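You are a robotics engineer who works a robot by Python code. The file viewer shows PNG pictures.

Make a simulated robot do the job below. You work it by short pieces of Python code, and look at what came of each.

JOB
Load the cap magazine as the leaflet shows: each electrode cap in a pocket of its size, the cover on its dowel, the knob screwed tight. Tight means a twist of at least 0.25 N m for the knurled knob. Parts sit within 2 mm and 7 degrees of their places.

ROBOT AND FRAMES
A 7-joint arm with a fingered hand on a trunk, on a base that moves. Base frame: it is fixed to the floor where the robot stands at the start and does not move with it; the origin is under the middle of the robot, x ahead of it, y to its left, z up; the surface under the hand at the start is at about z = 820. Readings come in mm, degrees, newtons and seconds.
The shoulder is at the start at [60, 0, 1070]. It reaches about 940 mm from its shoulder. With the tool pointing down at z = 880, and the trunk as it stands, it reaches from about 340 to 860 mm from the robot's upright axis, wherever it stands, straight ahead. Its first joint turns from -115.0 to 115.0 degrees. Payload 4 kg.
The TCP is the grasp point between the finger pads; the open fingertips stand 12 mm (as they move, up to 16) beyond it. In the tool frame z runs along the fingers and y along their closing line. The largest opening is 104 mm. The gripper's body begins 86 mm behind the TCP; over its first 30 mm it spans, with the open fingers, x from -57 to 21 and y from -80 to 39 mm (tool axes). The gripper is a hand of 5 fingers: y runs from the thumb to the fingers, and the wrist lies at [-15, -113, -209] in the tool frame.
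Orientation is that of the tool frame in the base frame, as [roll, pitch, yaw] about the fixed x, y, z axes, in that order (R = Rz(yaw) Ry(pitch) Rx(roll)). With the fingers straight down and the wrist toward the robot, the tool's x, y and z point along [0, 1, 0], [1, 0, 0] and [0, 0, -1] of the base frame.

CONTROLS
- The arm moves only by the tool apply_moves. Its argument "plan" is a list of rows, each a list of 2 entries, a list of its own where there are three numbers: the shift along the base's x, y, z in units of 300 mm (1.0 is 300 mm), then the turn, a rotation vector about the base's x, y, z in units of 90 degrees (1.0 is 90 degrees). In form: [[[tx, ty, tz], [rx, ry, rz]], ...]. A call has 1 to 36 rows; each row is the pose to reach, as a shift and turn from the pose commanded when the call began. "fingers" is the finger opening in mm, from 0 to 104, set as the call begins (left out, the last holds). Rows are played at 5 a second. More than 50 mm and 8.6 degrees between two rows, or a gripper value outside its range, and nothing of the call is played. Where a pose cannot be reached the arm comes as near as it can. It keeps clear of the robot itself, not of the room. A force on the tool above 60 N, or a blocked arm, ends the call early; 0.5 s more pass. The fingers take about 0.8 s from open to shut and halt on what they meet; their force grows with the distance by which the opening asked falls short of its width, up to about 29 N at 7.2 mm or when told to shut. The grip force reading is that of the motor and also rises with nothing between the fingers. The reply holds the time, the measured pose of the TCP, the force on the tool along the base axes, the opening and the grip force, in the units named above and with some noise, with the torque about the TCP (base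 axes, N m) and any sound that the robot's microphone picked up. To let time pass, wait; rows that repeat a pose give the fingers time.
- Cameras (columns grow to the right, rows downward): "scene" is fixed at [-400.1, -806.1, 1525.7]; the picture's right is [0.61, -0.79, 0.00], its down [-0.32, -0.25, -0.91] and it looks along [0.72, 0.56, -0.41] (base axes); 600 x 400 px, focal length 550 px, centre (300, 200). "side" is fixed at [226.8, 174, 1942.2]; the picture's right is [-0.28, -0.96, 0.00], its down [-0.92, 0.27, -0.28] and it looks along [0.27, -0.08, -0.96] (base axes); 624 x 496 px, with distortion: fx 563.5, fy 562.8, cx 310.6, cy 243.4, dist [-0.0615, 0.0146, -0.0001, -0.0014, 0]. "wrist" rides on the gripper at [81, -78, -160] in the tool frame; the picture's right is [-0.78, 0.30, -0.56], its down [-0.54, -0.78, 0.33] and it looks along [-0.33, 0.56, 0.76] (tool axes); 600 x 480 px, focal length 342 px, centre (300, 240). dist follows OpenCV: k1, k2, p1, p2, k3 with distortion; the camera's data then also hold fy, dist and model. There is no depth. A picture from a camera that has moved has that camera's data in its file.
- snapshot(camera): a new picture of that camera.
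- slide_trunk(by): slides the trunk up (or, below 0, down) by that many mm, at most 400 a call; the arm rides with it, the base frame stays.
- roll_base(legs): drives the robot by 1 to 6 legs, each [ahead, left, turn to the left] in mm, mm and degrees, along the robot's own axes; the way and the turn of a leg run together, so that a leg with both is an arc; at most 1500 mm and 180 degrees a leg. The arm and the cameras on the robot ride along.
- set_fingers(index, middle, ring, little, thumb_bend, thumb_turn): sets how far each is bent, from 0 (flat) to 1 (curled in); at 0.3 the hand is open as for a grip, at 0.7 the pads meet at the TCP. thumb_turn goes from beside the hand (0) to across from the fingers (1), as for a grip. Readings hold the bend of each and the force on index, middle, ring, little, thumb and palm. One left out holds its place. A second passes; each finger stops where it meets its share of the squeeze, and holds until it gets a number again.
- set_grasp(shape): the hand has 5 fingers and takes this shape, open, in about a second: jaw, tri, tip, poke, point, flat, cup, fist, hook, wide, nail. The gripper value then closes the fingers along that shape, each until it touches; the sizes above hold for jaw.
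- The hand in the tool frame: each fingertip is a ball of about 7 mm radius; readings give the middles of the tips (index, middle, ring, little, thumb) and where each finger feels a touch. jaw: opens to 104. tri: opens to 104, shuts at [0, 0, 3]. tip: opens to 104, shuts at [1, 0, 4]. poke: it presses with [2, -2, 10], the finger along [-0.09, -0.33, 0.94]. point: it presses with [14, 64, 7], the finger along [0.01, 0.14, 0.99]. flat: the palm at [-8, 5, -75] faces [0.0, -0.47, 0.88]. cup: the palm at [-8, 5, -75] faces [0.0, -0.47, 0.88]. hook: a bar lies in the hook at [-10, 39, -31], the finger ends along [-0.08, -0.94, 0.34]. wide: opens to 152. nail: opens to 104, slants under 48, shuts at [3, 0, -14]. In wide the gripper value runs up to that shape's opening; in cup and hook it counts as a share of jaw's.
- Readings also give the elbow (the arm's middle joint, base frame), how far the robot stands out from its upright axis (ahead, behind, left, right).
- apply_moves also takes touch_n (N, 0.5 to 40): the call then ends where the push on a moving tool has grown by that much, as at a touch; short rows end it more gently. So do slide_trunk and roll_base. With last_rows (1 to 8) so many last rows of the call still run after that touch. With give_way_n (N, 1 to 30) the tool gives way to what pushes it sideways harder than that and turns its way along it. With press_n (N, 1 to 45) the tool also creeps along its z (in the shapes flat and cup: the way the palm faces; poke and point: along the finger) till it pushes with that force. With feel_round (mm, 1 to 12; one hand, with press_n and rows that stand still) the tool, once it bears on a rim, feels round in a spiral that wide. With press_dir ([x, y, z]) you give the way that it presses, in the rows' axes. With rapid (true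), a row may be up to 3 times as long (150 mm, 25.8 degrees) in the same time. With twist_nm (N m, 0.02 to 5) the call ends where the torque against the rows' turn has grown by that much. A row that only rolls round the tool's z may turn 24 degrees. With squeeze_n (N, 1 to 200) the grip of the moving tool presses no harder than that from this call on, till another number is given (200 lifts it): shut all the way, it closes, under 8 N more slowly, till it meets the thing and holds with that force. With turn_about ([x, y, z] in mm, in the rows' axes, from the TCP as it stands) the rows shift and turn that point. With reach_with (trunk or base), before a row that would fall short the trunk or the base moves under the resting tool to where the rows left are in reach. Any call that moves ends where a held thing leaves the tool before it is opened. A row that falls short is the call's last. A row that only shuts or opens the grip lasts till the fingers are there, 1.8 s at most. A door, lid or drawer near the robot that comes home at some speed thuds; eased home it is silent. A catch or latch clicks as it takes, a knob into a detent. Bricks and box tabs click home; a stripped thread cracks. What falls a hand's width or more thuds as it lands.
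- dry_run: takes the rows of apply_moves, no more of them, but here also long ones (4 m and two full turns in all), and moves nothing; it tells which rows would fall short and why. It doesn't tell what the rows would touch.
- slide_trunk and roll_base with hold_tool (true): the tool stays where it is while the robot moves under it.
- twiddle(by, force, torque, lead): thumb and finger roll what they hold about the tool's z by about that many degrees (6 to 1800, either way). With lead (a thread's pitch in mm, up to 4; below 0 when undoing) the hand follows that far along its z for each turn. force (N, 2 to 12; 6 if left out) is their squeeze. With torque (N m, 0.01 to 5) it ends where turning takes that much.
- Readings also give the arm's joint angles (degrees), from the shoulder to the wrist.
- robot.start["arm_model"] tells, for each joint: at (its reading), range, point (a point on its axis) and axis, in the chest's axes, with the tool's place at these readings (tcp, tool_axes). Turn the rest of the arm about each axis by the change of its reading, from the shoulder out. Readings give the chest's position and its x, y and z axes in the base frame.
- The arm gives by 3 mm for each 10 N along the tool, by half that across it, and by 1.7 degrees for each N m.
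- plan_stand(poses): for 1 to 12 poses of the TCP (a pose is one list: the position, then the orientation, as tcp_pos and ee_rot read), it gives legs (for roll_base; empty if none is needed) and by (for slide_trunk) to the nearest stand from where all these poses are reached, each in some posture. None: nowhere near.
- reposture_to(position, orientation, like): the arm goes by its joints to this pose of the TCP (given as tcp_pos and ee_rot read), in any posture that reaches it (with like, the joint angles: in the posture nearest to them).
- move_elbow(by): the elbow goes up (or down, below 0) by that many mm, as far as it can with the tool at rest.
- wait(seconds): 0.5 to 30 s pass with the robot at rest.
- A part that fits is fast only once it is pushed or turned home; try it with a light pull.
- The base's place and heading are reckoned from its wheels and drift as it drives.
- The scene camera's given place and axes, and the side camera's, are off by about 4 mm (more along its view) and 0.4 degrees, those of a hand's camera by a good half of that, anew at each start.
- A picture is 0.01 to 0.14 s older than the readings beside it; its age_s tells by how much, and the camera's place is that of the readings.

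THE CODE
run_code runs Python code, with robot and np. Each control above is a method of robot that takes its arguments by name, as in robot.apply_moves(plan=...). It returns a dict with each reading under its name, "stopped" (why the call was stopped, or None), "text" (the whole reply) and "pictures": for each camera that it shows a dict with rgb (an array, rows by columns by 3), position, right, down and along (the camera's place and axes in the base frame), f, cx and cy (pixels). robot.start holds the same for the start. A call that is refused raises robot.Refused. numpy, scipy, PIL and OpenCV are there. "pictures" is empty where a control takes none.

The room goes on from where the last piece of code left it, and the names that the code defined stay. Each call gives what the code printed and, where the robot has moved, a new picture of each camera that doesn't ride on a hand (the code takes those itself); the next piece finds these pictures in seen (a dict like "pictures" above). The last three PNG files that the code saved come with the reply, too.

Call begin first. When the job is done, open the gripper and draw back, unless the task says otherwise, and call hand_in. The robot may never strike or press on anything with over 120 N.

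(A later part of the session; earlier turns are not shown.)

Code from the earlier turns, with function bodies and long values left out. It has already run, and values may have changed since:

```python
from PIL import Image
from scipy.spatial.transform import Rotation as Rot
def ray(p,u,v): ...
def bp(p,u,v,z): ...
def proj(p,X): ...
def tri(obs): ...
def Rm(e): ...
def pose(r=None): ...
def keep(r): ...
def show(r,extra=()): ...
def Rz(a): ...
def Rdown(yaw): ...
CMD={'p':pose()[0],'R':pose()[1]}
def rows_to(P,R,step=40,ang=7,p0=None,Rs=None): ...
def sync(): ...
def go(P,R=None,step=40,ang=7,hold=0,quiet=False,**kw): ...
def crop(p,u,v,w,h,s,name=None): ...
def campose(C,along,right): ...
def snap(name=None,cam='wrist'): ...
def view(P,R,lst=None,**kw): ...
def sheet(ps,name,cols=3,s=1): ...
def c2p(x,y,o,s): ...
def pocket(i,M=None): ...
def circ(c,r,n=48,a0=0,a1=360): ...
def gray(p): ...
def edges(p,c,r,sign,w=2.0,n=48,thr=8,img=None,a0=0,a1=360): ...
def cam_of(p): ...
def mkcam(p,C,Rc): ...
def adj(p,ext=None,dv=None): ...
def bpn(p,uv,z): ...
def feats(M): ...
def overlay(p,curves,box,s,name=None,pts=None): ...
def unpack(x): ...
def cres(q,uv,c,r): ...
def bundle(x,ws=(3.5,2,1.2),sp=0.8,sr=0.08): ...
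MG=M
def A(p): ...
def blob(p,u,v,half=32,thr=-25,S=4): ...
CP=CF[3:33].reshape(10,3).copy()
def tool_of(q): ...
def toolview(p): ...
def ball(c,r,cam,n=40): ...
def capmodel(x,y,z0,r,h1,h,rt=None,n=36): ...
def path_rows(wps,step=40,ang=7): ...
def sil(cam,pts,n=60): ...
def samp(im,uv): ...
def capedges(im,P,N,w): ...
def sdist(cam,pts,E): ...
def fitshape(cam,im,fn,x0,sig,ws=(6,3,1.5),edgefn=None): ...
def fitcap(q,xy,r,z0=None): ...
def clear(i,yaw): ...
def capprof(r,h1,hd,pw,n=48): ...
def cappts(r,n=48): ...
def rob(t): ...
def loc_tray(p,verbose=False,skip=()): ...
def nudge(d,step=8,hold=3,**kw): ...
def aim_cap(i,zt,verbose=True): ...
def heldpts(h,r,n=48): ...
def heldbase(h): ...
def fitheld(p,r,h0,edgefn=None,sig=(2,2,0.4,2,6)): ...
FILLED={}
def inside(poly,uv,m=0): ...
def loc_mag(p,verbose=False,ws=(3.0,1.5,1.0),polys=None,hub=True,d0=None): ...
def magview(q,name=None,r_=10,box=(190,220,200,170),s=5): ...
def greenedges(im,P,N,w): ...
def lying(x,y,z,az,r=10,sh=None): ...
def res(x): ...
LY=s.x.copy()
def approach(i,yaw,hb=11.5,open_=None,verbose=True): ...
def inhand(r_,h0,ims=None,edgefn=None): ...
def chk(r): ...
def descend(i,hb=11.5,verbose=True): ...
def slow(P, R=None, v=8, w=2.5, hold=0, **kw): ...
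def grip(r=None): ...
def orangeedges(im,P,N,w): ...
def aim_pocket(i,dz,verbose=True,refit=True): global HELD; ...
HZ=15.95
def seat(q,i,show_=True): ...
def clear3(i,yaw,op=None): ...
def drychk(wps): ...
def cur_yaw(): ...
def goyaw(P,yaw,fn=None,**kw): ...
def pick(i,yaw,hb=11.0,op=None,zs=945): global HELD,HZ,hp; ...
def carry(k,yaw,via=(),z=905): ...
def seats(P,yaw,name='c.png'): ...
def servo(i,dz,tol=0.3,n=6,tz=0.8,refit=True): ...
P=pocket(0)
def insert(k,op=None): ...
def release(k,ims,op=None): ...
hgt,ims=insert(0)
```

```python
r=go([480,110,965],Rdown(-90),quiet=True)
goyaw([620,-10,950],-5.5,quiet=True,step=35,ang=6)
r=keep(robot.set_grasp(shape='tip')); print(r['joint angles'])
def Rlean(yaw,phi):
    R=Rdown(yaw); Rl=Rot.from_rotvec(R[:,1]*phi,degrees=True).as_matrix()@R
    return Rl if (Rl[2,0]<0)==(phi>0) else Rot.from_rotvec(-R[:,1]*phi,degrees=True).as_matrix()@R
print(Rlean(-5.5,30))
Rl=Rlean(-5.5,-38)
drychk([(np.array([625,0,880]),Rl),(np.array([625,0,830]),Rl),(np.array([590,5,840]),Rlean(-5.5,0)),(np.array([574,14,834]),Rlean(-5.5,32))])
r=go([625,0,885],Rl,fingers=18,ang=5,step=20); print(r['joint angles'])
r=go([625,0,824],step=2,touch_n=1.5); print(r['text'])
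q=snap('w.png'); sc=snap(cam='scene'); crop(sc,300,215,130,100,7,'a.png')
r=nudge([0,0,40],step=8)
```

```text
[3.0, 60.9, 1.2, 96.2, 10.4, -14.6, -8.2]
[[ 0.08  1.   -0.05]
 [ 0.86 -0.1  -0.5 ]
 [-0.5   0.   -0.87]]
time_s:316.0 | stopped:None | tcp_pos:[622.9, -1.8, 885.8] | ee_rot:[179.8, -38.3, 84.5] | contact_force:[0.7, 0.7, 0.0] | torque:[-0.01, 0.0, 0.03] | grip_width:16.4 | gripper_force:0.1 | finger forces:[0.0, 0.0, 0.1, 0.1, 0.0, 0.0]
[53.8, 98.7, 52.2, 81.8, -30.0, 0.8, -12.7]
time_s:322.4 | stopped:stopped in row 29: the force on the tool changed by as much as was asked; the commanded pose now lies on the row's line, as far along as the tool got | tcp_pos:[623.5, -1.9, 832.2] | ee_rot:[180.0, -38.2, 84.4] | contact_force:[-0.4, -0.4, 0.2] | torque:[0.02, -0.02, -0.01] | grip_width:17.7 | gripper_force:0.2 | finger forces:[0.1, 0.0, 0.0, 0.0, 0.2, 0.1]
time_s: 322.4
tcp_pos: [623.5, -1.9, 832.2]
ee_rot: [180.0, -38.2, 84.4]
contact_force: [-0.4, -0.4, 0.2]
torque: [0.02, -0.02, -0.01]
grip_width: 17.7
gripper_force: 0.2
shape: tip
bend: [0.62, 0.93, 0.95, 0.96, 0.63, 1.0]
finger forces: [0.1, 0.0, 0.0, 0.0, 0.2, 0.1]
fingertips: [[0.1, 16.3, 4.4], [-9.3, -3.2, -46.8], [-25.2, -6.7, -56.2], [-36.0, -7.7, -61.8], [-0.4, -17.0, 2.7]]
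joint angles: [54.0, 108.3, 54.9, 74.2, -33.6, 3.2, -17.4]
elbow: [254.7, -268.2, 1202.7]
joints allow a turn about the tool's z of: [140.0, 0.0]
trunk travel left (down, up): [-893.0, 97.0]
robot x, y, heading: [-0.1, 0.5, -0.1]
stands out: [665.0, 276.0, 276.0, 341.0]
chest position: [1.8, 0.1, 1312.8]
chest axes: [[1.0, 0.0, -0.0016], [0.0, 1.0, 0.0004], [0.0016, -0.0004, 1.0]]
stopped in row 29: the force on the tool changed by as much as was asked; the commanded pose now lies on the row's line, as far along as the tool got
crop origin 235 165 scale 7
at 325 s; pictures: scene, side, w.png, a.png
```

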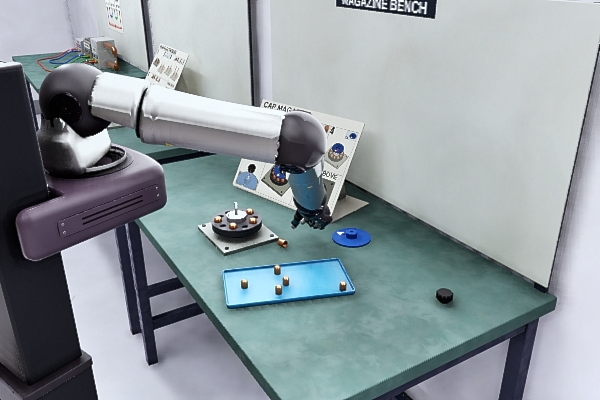

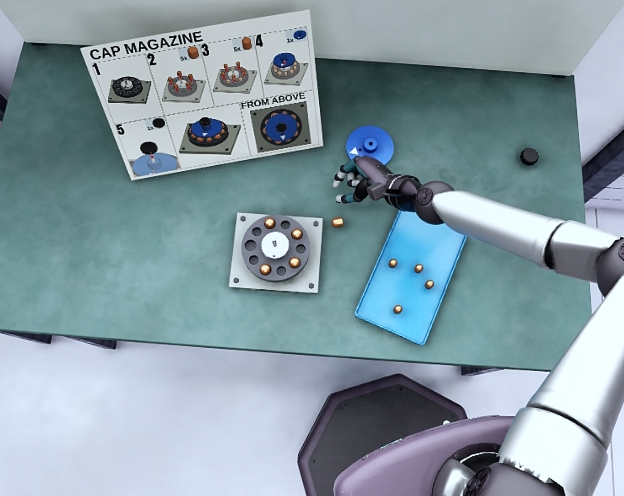

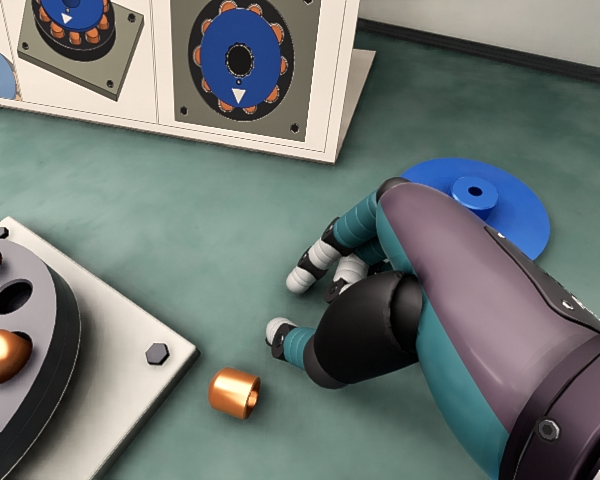

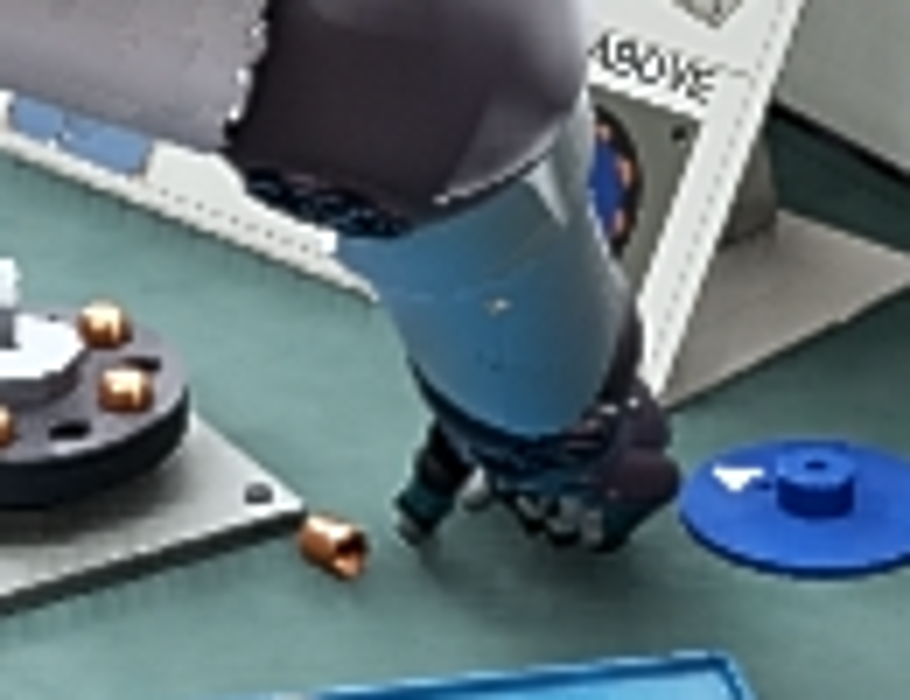

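```python
Rl=Rlean(-5.5,32)
r=go([600,5,900],Rlean(-5.5,0),ang=5,step=20,fingers=30,quiet=True)
r=go([574,14,890],Rl,ang=4,step=15,hold=2); print(r['joint angles'])
r=go([574,15,862],step=5,touch_n=3,hold=2)
ZB=820.0
def aim_lying(verbose=True):
    p=snap(); q=A(p)
    try:
        q2_=loc_mag(p); 
        if len(q2_['pts'])>60 and q2_['err']<0.2: q=q2_
    except Exception as ex: pass
    x,E,e=fitshape(q,q['rgb'],lambda x:lying(x[0],x[1],ZB+10,x[2],sh=LY[4:]),[LY[0],LY[1],LY[3]],np.array([5,5,10.]),edgefn=greenedges)
    T,Rt=tool_of(q); ax=np.array([np.cos(np.radians(x[2])),np.sin(np.radians(x[2])),0])
    G=np.array([x[0],x[1],ZB+10])+ax*0.5
    pin=T+Rt@[0,0,4.2]
    if verbose: print('cap',x,len(E),round(e,2),'pinch-G',pin-G,'magpts',len(q.get('pts',[])))
    return G-pin,q,x,E
d,q,x,E=aim_lying()
Image.fromarray(q['rgb']).save('w.png'); sc=snap(cam='scene'); crop(sc,250,205,150,110,7,'a.png');
```

```text
time_s:330.4 | stopped:None | tcp_pos:[575.0, 15.6, 889.6] | ee_rot:[-179.9, 31.8, 84.5] | contact_force:[-1.0, 0.5, 0.9] | torque:[0.0, -0.03, 0.01] | grip_width:29.0 | gripper_force:0.1 | finger forces:[0.1, 0.0, 0.0, 0.0, 0.1, 0.0]
[-56.7, 92.7, -52.1, 92.0, 74.9, 5.4, -24.2]
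time_s:332.3 | stopped:None | tcp_pos:[573.9, 17.0, 861.2] | ee_rot:[-179.8, 31.8, 84.6] | contact_force:[0.1, 0.4, -0.2] | torque:[-0.02, -0.03, -0.01] | grip_width:29.0 | gripper_force:0.1 | finger forces:[0.0, 0.0, 0.0, 0.0, 0.0, 0.0]
cap [573.9   14.92  85.25] 62 0.2 pinch-G [ 0.23 -1.55 28.45] magpts 113
crop origin 175 150 scale 7
at 332 s; pictures: scene, side, w.png, a.png
```

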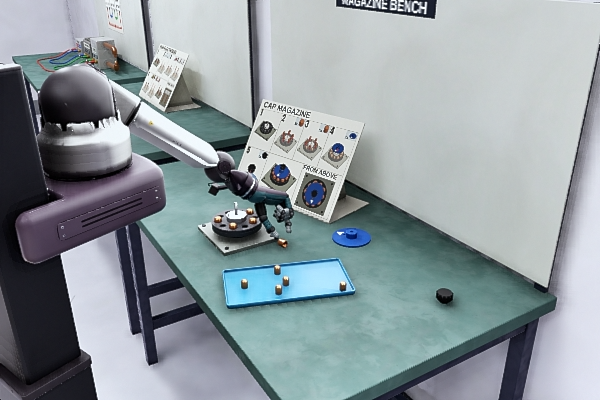

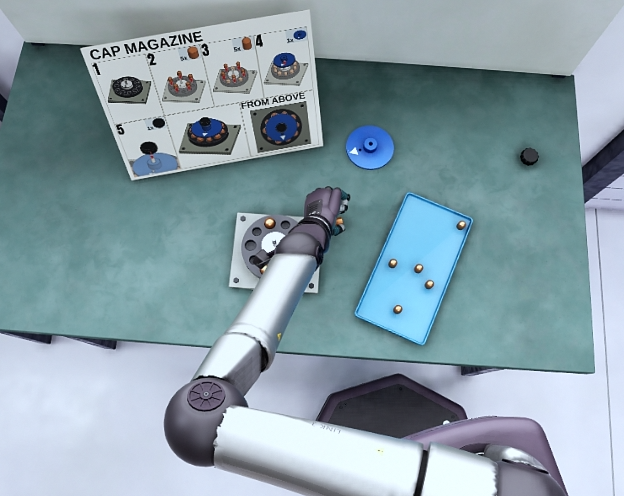

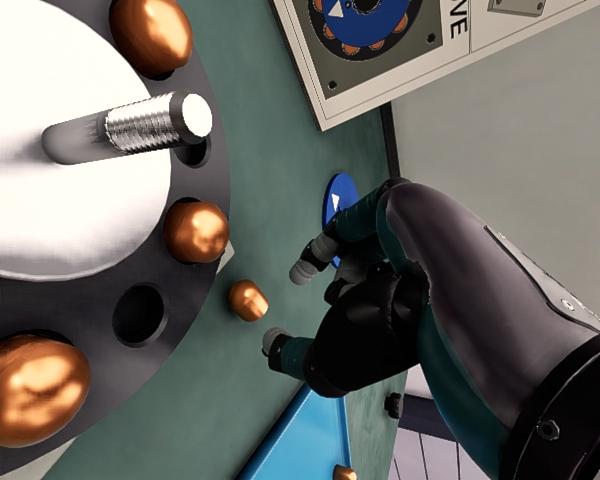

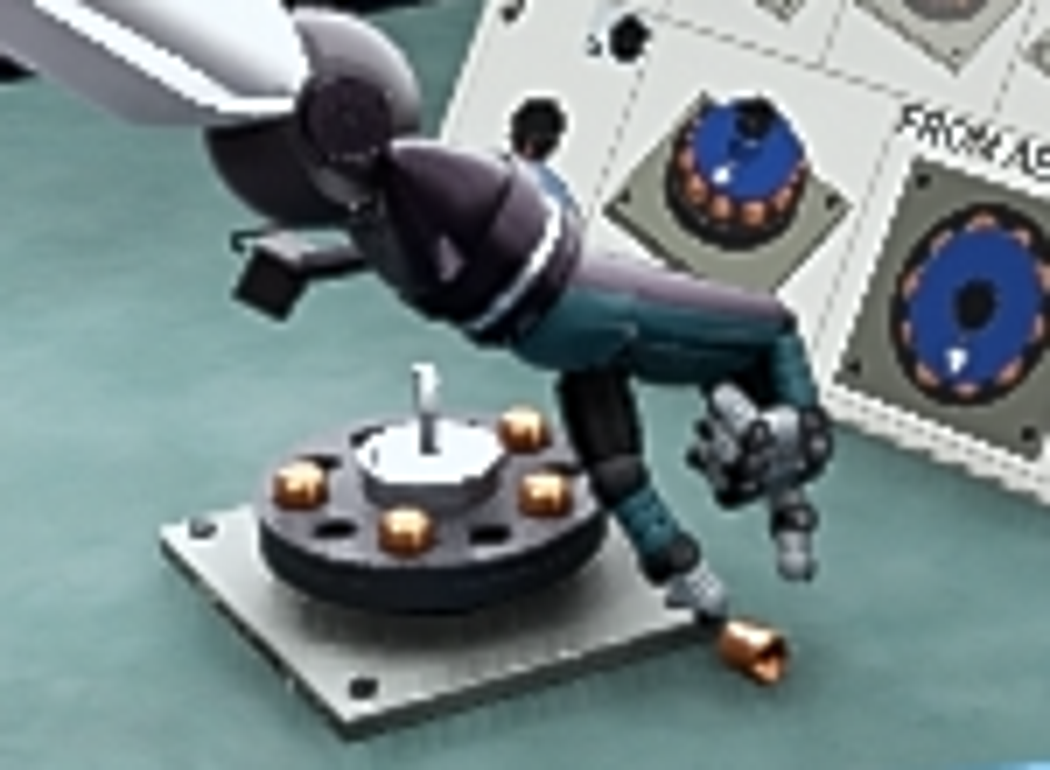

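```python
r=nudge(d+[0,0,10],step=3,touch_n=2.5); 
d,q,x,E=aim_lying()
r=nudge(d+[0,0,2],step=1.5,touch_n=2); 
d,q,x,E=aim_lying()
overlay(q,[lying(x[0],x[1],ZB+10,x[2],sh=LY[4:])[::3]],(220,230,150,140),6,'a.png',E); grip()
```

```text
cap [575.57  12.88  84.22] 43 0.14 pinch-G [ 0.12  0.97 10.12] magpts 0
cap [574.67  15.32  84.66] 41 0.13 pinch-G [ 0.9  -1.86  2.05] magpts 0
t 336.4 [574.1, 15.0, 834.6] w 29.0 [0.0, 0.0, 0.0, 0.0, 0.1, 0.0] F [0.16, 0.01, -0.09] None
at 336 s; pictures: scene, side, a.png
```

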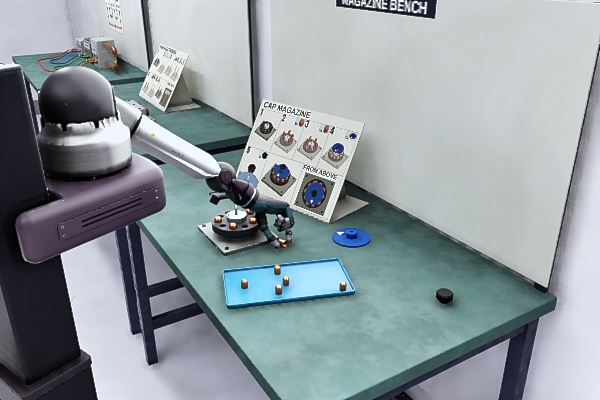

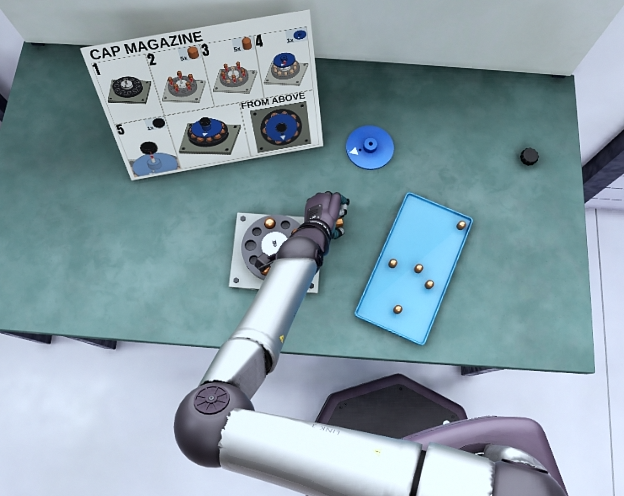

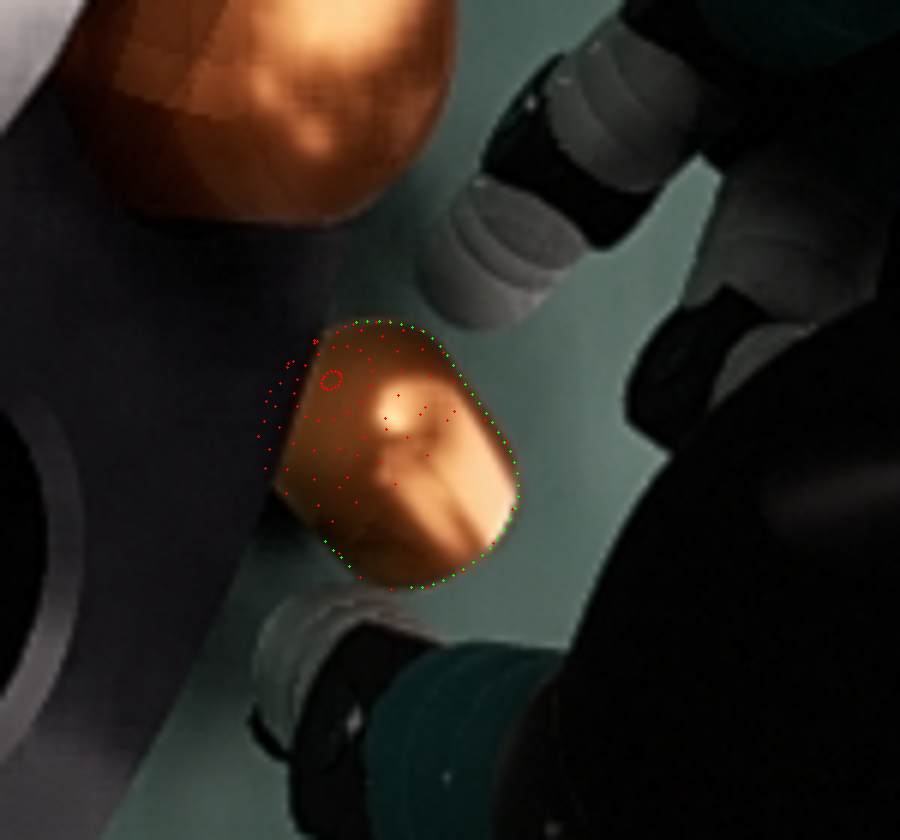

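```python
r=nudge([-0.4,1.5,0],step=1)
r=nudge([0,0,-4],step=0.5,touch_n=1.2,hold=0); grip()
r=nudge([0,0,0.7],step=1)
r=go(CMD['p'],hold=5,fingers=0,squeeze_n=5,quiet=True); grip(); print(r['fingertips'])
ims=[overlay(toolview(snap()),[],(240,250,100,100),4)]
r=slow(CMD['p']+[0,0,8],v=1.5); grip()
ims.append(overlay(toolview(snap()),[],(240,250,100,100),4))
sheet(ims,'a.png',2)
```

```text
time_s:339.5 | stopped:stopped in row 8: the force on the tool changed by as much as was asked; the commanded pose now lies on the row's line, as far along as the tool got | tcp_pos:[573.7, 17.8, 831.7] | ee_rot:[-179.8, 31.8, 84.6] | contact_force:[-0.1, -0.4, 0.9] | torque:[-0.02, -0.07, 0.0] | grip_width:28.9 | gripper_force:0.0 | finger forces:[0.4, 0.0, 0.0, 0.1, 0.0, 0.1]
t 339.5 [573.7, 17.8, 831.7] w 28.9 [0.4, 0.0, 0.0, 0.1, 0.0, 0.1] F [-0.1, -0.4, 0.9] [[2.4, 24.4, 12.9], None, None, None, None]
t 342.2 [573.8, 17.7, 832.0] w 14.2 [4.3, 0.1, 0.0, 0.0, 3.4, 0.0] F [-0.02, -0.09, 0.32] [[0.9, 9.3, 6.2], None, None, None, [1.3, -10.4, 4.1]]
[[0.2, 13.6, 4.1], [-8.2, -3.4, -54.0], [-25.0, -6.0, -61.2], [-35.5, -6.4, -66.7], [0.1, -16.6, 3.5]]
t 344.1 [574.0, 18.3, 842.2] w 14.2 [3.2, 0.1, 0.0, 0.1, 3.1, 0.1] F [-0.1, -0.2, -0.5] [[0.6, 8.5, 4.1], None, None, None, [1.0, -11.5, 3.1]]
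at 344 s; pictures: scene, side, a.png
```

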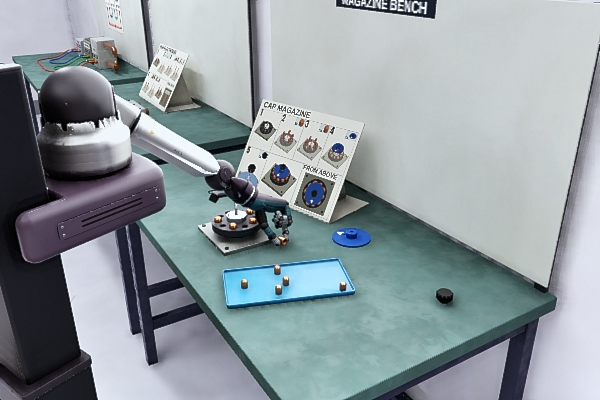

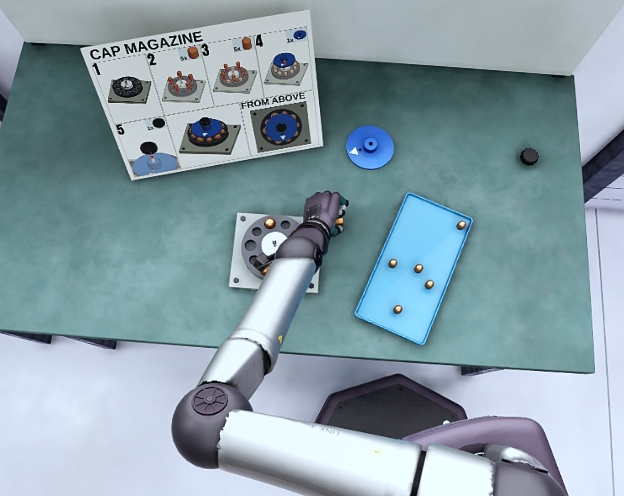

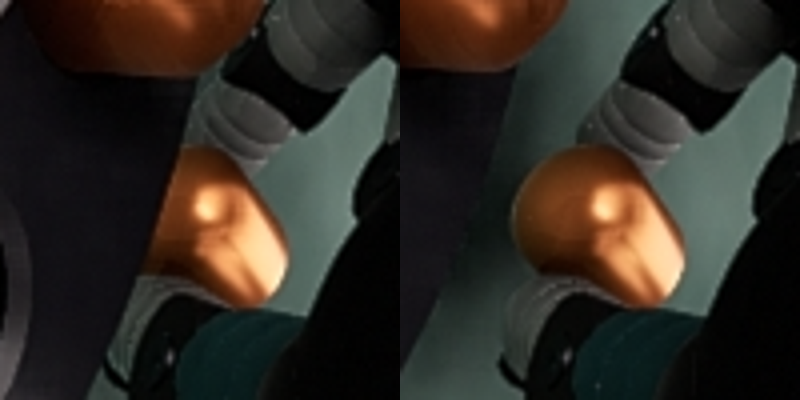

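```python
ims=[]
drychk([(np.array([585,8,846]),Rlean(-5.5,10)),(np.array([600,0,846]),Rlean(-5.5,-15)),(np.array([605,0,845]),Rlean(-5.5,-41))])
for P,phi in [([585,8,846],10),([600,0,846],-15),([605,0,845],-41)]:
    r=slow(P,Rlean(-5.5,phi),v=2,w=1.2); grip(); print(r['joint angles'])
    ims.append(overlay(toolview(snap()),[],(240,250,100,100),4))
sheet(ims,'a.png',3)
sc=snap(cam='scene'); crop(sc,295,230,80,60,10,'b.png');
```

```text
t 348.8 [584.6, 8.3, 846.5] w 14.2 [3.1, 0.1, 0.1, 0.1, 3.0, 0.0] F [0.3, 0.2, 0.1] [[1.1, 8.2, 4.1], None, None, None, [0.9, -10.9, 4.0]]
[-13.9, 75.7, -9.7, 92.4, 27.4, -23.2, -12.4]
t 354.8 [601.1, 0.9, 847.6] w 14.2 [3.1, 0.0, 0.0, 0.0, 3.1, 0.1] F [0.4, -0.5, -0.4] [[-0.5, 8.5, 4.0], None, None, None, [1.0, -11.8, 5.2]]
[23.1, 79.5, 19.0, 89.7, -12.6, -21.7, -1.6]
t 360.1 [606.2, 1.7, 845.8] w 14.2 [3.1, 0.0, 0.0, 0.0, 3.1, 0.0] F [-0.9, 0.3, 0.2] [[1.2, 7.9, 4.0], None, None, None, [0.5, -11.9, 4.1]]
[58.5, 108.1, 56.0, 79.6, -47.5, 3.6, -4.9]
crop origin 255 200 scale 10
at 360 s; pictures: scene, side, a.png, b.png
```

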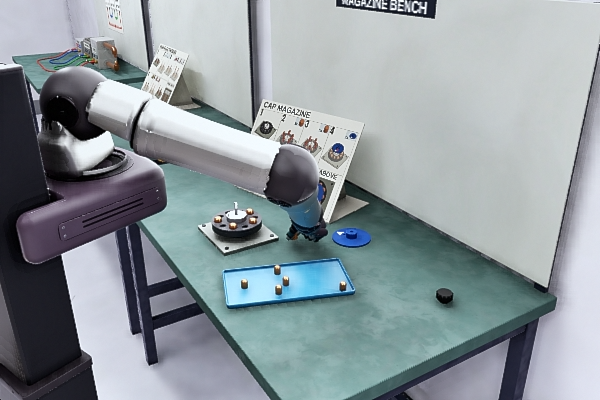

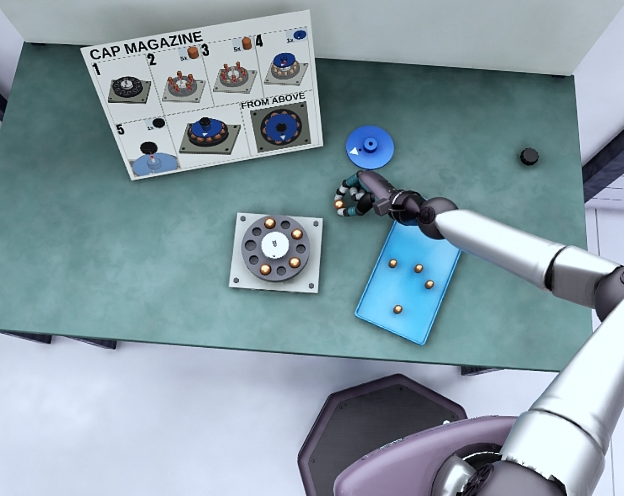

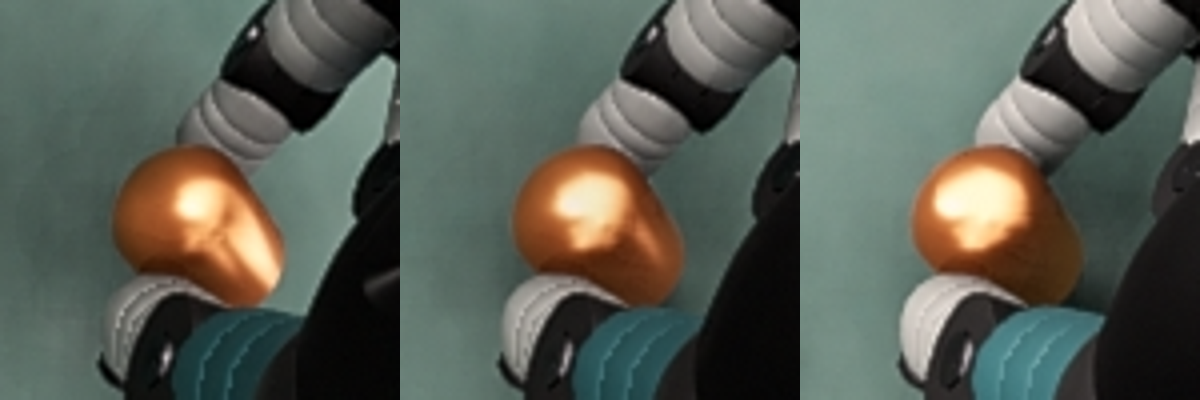

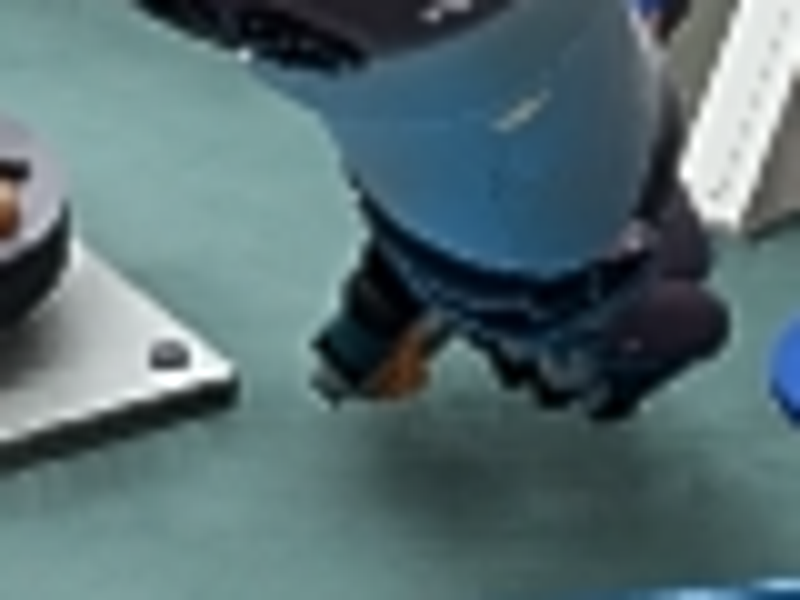

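```python
r=nudge([0,0,-7],step=1,touch_n=1.2,hold=1); grip()
if not r['stopped']:
    r=nudge([0,0,-5],step=0.5,touch_n=1.2,hold=0); grip()
ims=[overlay(toolview(snap()),[],(240,250,100,100),4)]
r=go(CMD['p'],hold=5,fingers=30,quiet=True); grip()
ims.append(overlay(toolview(snap()),[],(240,250,100,100),4))
r=nudge([0,0,35],step=4,touch_n=2)
r=go([605,0,905],Rdown(0),ang=4,step=15,hold=2,quiet=True)
p=snap('w.png'); sheet(ims,'a.png',2)
```

```text
t 362.2 [605.7, 0.7, 841.0] w 14.2 [3.0, 0.0, 0.0, 0.1, 3.1, 0.0] F [-0.9, -0.5, -0.4] [[1.1, 8.3, 4.2], None, None, None, [1.3, -11.3, 3.6]]
t 364.5 [604.7, 0.6, 834.8] w 14.2 [3.1, 0.1, 0.1, 0.0, 3.1, 0.0] F [0.4, -0.1, -1.2] [[1.2, 7.4, 4.6], None, None, None, [0.9, -11.4, 4.1]]
t 366.4 [604.7, 0.8, 834.8] w 27.9 [0.0, 0.0, 0.0, 0.0, 0.0, 0.1] F [0.04, -0.06, -0.09] None
at 373 s; pictures: scene, side, w.png, a.png
```

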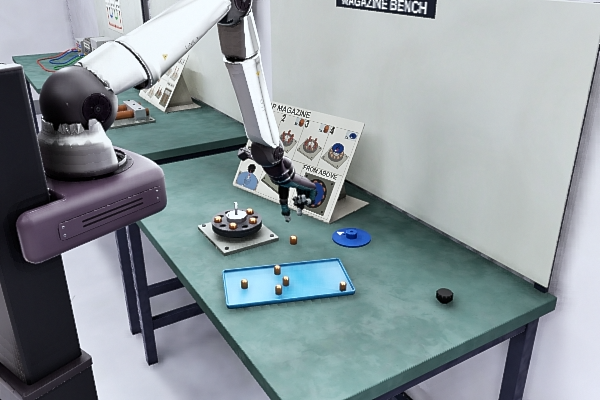

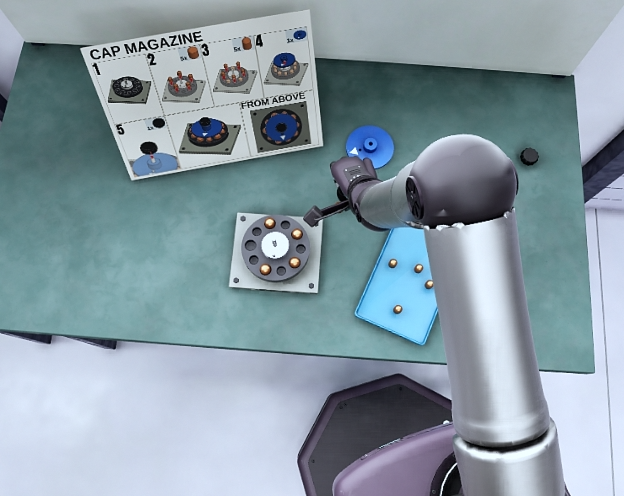

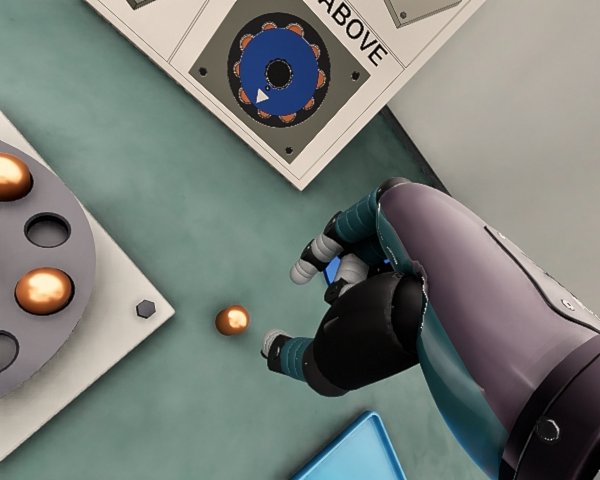

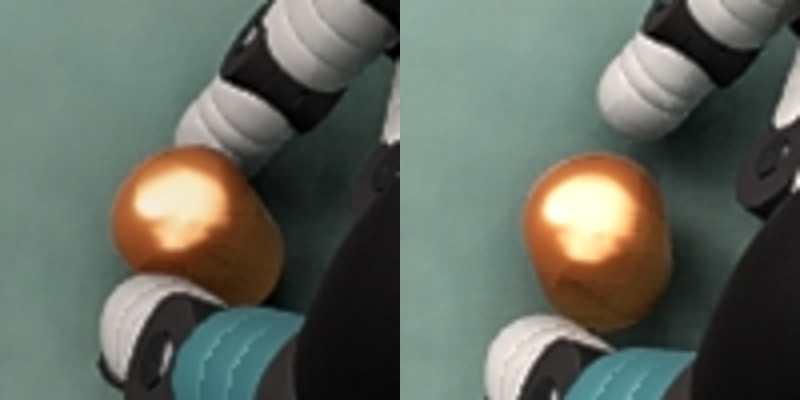

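```python
r=go([605,0,930],Rdown(30),quiet=True)
r=keep(robot.set_grasp(shape='tri'))
r=go([604,2,865],fingers=28,hold=3,step=15,quiet=True)
C0xy=np.array([604,2.])
def aim_bench(zt):
    global C0xy
    p=snap(); q=loc_mag(p); m=cappts(10)
    x,E,e=fitshape(q,q['rgb'],lambda x:m+[x[0],x[1],ZB],C0xy,np.array([5,5.]),edgefn=greenedges); C0xy=x
    T,Rt=tool_of(q); d=np.array([x[0],x[1],zt])-T
    print('cap',x,len(E),round(e,2),'tool',T,'d',d,'mag',len(q['pts']),q['d'][:3],round(q['err'],2))
    return d,q,x,E
d,q,x,E=aim_bench(852); r=nudge(d)
d,q,x,E=aim_bench(ZB+18.5); r=nudge(d,step=3,touch_n=2.5)
d,q,x,E=aim_bench(ZB+15.5); r=nudge(d*[0.7,0.7,1],step=2,touch_n=2.5)
d,q,x,E=aim_bench(ZB+15.5)
overlay(q,[cappts(10)[::3]+[*x,ZB]],(220,230,150,140),5,'a.png',E); grip()
```

```text
cap [604.92   3.16] 63 0.14 tool [604.89   1.77 866.28] d [  0.03   1.39 -14.28] mag 195 [-0.22  0.57 -0.6 ] 0.1
cap [605.09   3.03] 60 0.09 tool [605.31   3.01 852.  ] d [ -0.22   0.02 -13.5 ] mag 168 [-0.49 -0.69 -0.57] 0.13
cap [605.16   2.97] 63 0.1 tool [604.28   2.53 838.58] d [ 0.88  0.44 -3.08] mag 145 [ 0.02  0.7  -0.33] 0.13
cap [605.02   3.18] 54 0.13 tool [604.91   2.99 835.51] d [ 0.1   0.19 -0.01] mag 145 [-1.52  0.58  0.33] 0.11
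t 381.7 [604.2, 3.9, 836.2] w 27.9 [0.1, 0.0, 0.0, 0.1, 0.0, 0.0] F [0.27, -0.16, -0.05] None
at 382 s; pictures: scene, side, a.png
```

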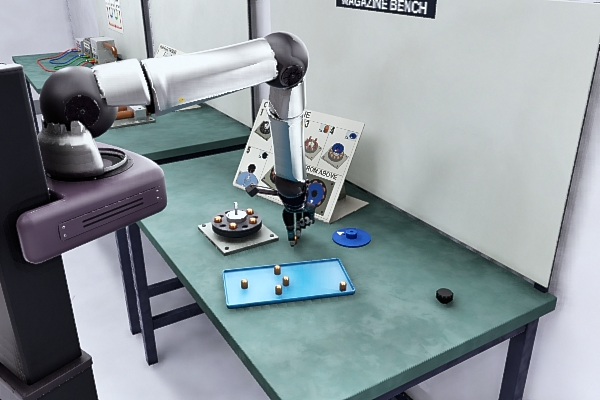

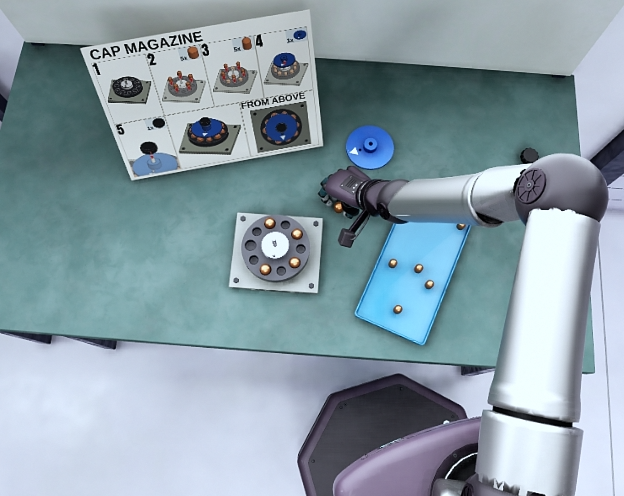

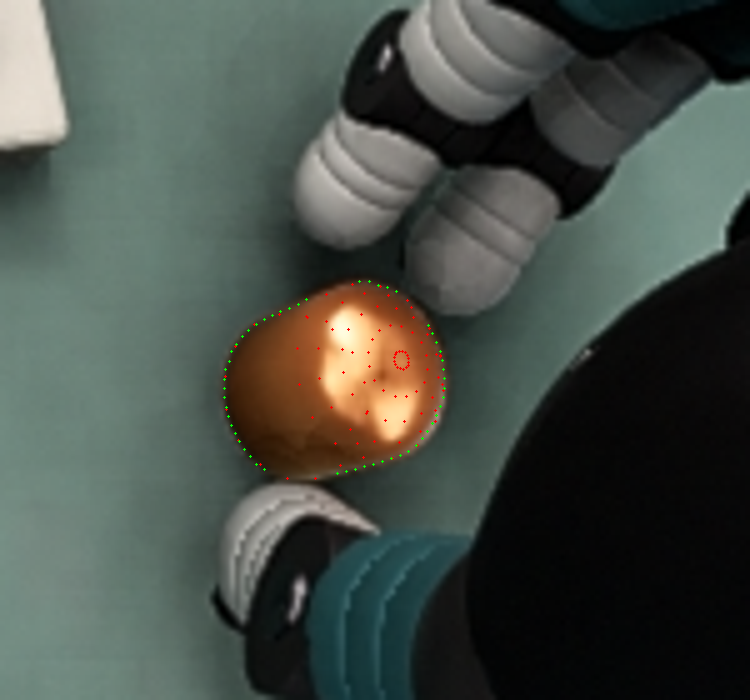

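```python
T,Rt=tool_of(q); H0=Rt.T@(np.r_[x,ZB]-T); HZ=H0[2]; hp=np.r_[H0,0,0]
r=go(CMD['p'],hold=4,fingers=0,squeeze_n=8,quiet=True); grip(r)
ims=[]
h=inhand(10,hp,ims,greenedges); hp[:2]=h[:2]
slow(CMD['p']+[0,0,6],v=2); inhand(10,hp,ims,greenedges)
slow([CMD['p'][0],CMD['p'][1],868],v=6); HELD=inhand(10,hp,ims,greenedges)
sheet(ims,'b.png',3)
carry(8,118,via=[(635,110,75),(610,205,118)])
```

```text
t 383.5 [604.3, 3.9, 836.2] w 10.7 [3.8, 4.4, 0.0, 0.1, 8.1, 0.1] F [-0.14, -0.27, -0.02] [[7.1, 7.0, 4.3], [-7.0, 8.0, 4.4], None, None, [0.1, -10.1, 2.5]]
t 383.5 h [ 0.53 -0.31 15.35 -0.57 -0.63] 32 0.08 w 10.7 [3.8, 4.4, 0.0, 0.1, 8.1, 0.1] [9.2, 11.9, 3.5] [0.1, -15.6, 2.6] [[7.1, 7.0, 4.3], [-7.0, 8.0, 4.4], None, None, [0.1, -10.1, 2.5]]
t 385.0 h [ 0.33 -0.27 15.24 -0.09 -0.56] 34 0.11 w 11.1 [3.8, 3.9, 0.0, 0.1, 8.1, 0.1] [9.2, 11.9, 3.5] [0.1, -15.6, 2.6] [[6.9, 6.9, 4.2], [-6.2, 7.5, 4.4], None, None, [0.1, -10.6, 3.2]]
t 387.3 h [ 0.23 -0.04 15.56  0.75 -0.74] 38 0.13 w 11.1 [3.8, 4.1, 0.0, 0.0, 8.1, 0.0] [9.2, 11.9, 3.5] [0.1, -15.6, 2.6] [[7.3, 6.5, 4.2], [-6.6, 7.2, 4.6], None, None, [-0.7, -11.0, 3.6]]
t 400.6 [567.3, 201.0, 906.3] w 11.4 [4.9, 4.2, 0.0, 0.0, 8.1, 0.0] F [-0.5, 0.9, 0.1] [[5.7, 8.5, 3.7], [-5.6, 8.8, 3.7], None, None, [0.2, -10.0, 3.2]]
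[18.8, 98.7, 70.5, 59.7, -47.6, 64.7, -92.3]
held [ 0.14 -0.17 15.52  3.3   0.62] base-pocket [ 0.56 -0.75 15.07] n 317 0.11
at 402 s; pictures: scene, side, b.png, a.png
```

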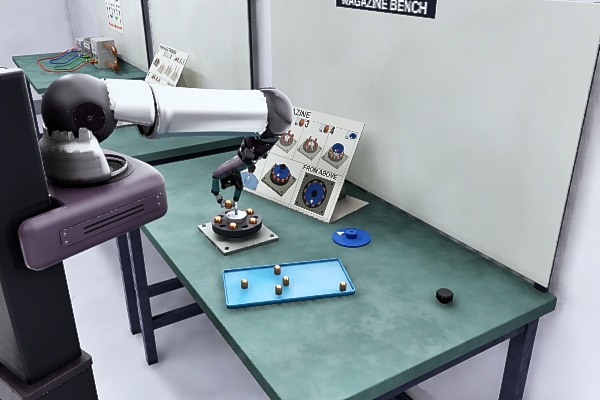

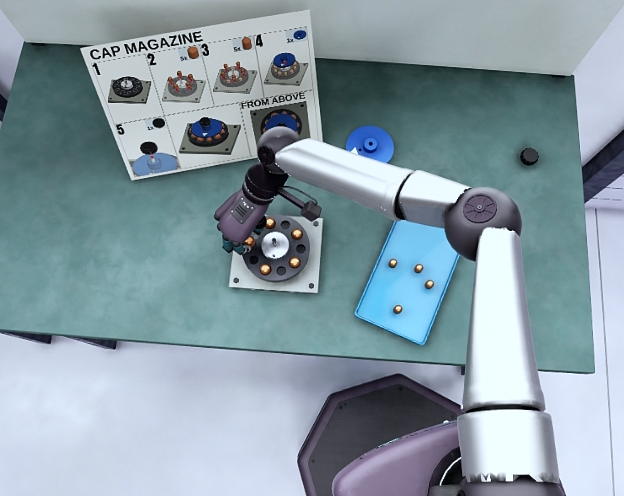

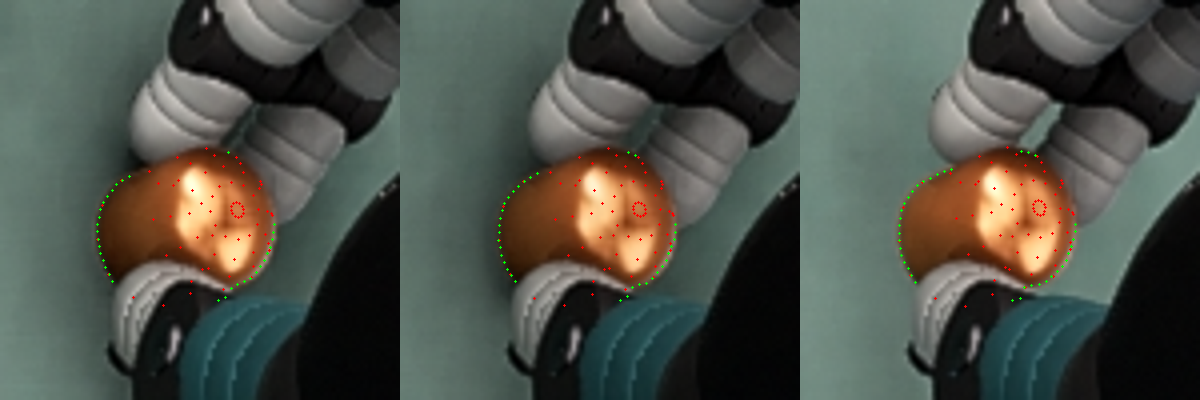

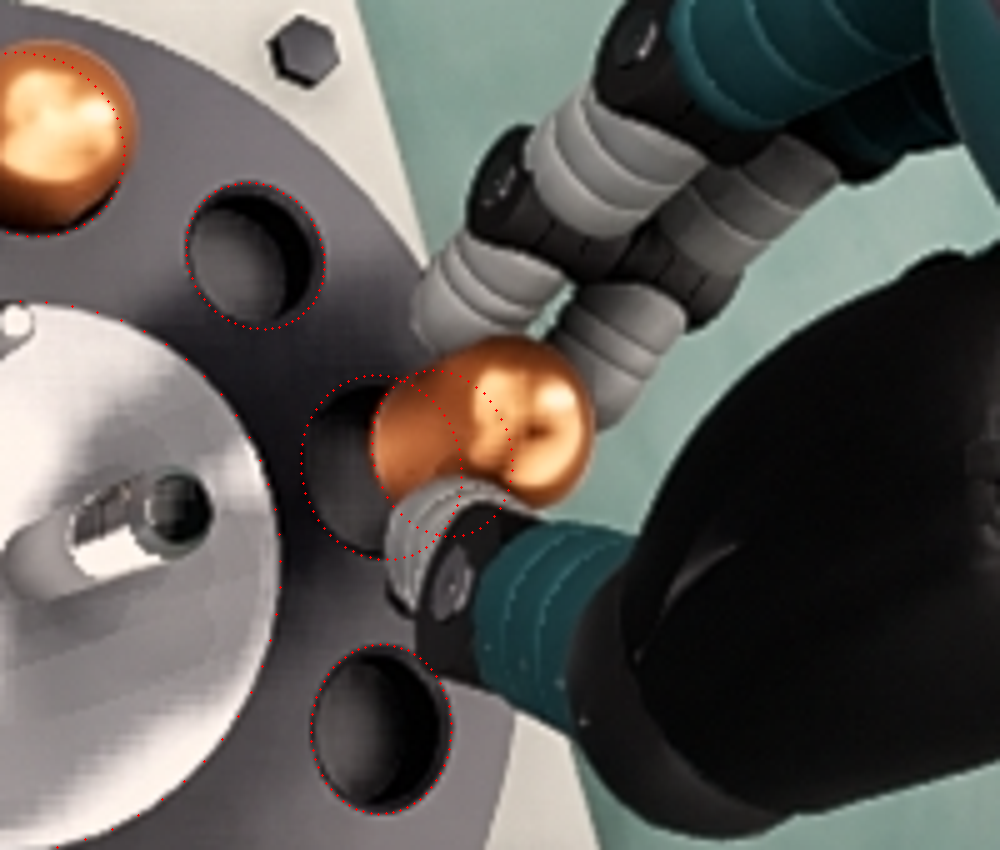

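```python
hgt,ims=insert(8)
if hgt<HZ-2.2:
    release(8,ims)
    r=go(CMD['p']+[0,0,20],quiet=True)
    q=seats([560,90,950],60)
    goyaw([500,-270,900],0,quiet=True,step=35,ang=6,hold=2)
    K1=snap(); q=loc_tray(K1,True); u,v=proj(q,[*CP[1,:2],830]); print(u,v); crop(q,u,v,160,140,6,'a.png')
```

```text
held [ 0.07 -0.07 15.52  4.7   1.46] base-pocket [ 0.55 -0.95 15.08] n 319 0.11
held [ 0.09 -0.18 15.51  4.29  2.29] base-pocket [ 0.06 -0.63  5.88] n 315 0.12
held [ 0.09 -0.18 15.51  4.29  2.29] base-pocket [ 0.06 -0.63  5.88] n 314 0.12
held [ 0.09 -0.18 15.51  4.29  2.29] base-pocket [-0.03  0.01  1.98] n 313 0.12
t 407.0 [564.9, 201.9, 881.4] w 11.3 [5.7, 4.0, 0.1, 0.0, 7.4, 0.0] F [-0.2, 0.24, 0.7] [[5.9, 7.4, 6.0], [-6.6, 8.2, 3.8], None, None, [0.6, -9.8, 3.2]]
held [ 0.09 -0.18 15.51  4.29  2.29] base-pocket [ 0.19 -0.52 -2.86] n 304 0.11
tool above disc 12.614833080919311
t 409.0 [565.0, 201.8, 881.4] w 22.1 [0.3, 0.4, 0.0, 0.0, 0.1, 0.0] F [-0.02, 0.14, 0.89] [[10.5, 17.0, 12.6], [-9.5, 15.2, 11.8], None, None, None]
seat 8 [ 0.04 -0.09 -9.03] 38 0.02
locmag 330 [-0.71  0.98 -0.52 -0.02  0.1  -0.09] 0.115
seat 0 [-0.06  0.02 -8.09] 39 0.24
seat 2 [-0.3   0.11 -8.83] 36 0.13
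seat 4 [-0.19  0.3  -9.5 ] 40 0.22
seat 6 [ 0.11 -0.17 -7.12] 26 0.24
seat 8 [ 0.19 -0.01 -8.41] 39 0.24
loc [1] [-0.04 -0.73  0.31 -0.    0.01  0.  ] 0.08241475800116013
181.75956477808694 301.59452163218225
crop origin 102 232 scale 6
at 420 s; pictures: scene, side, b.png, c.png, a.png
```

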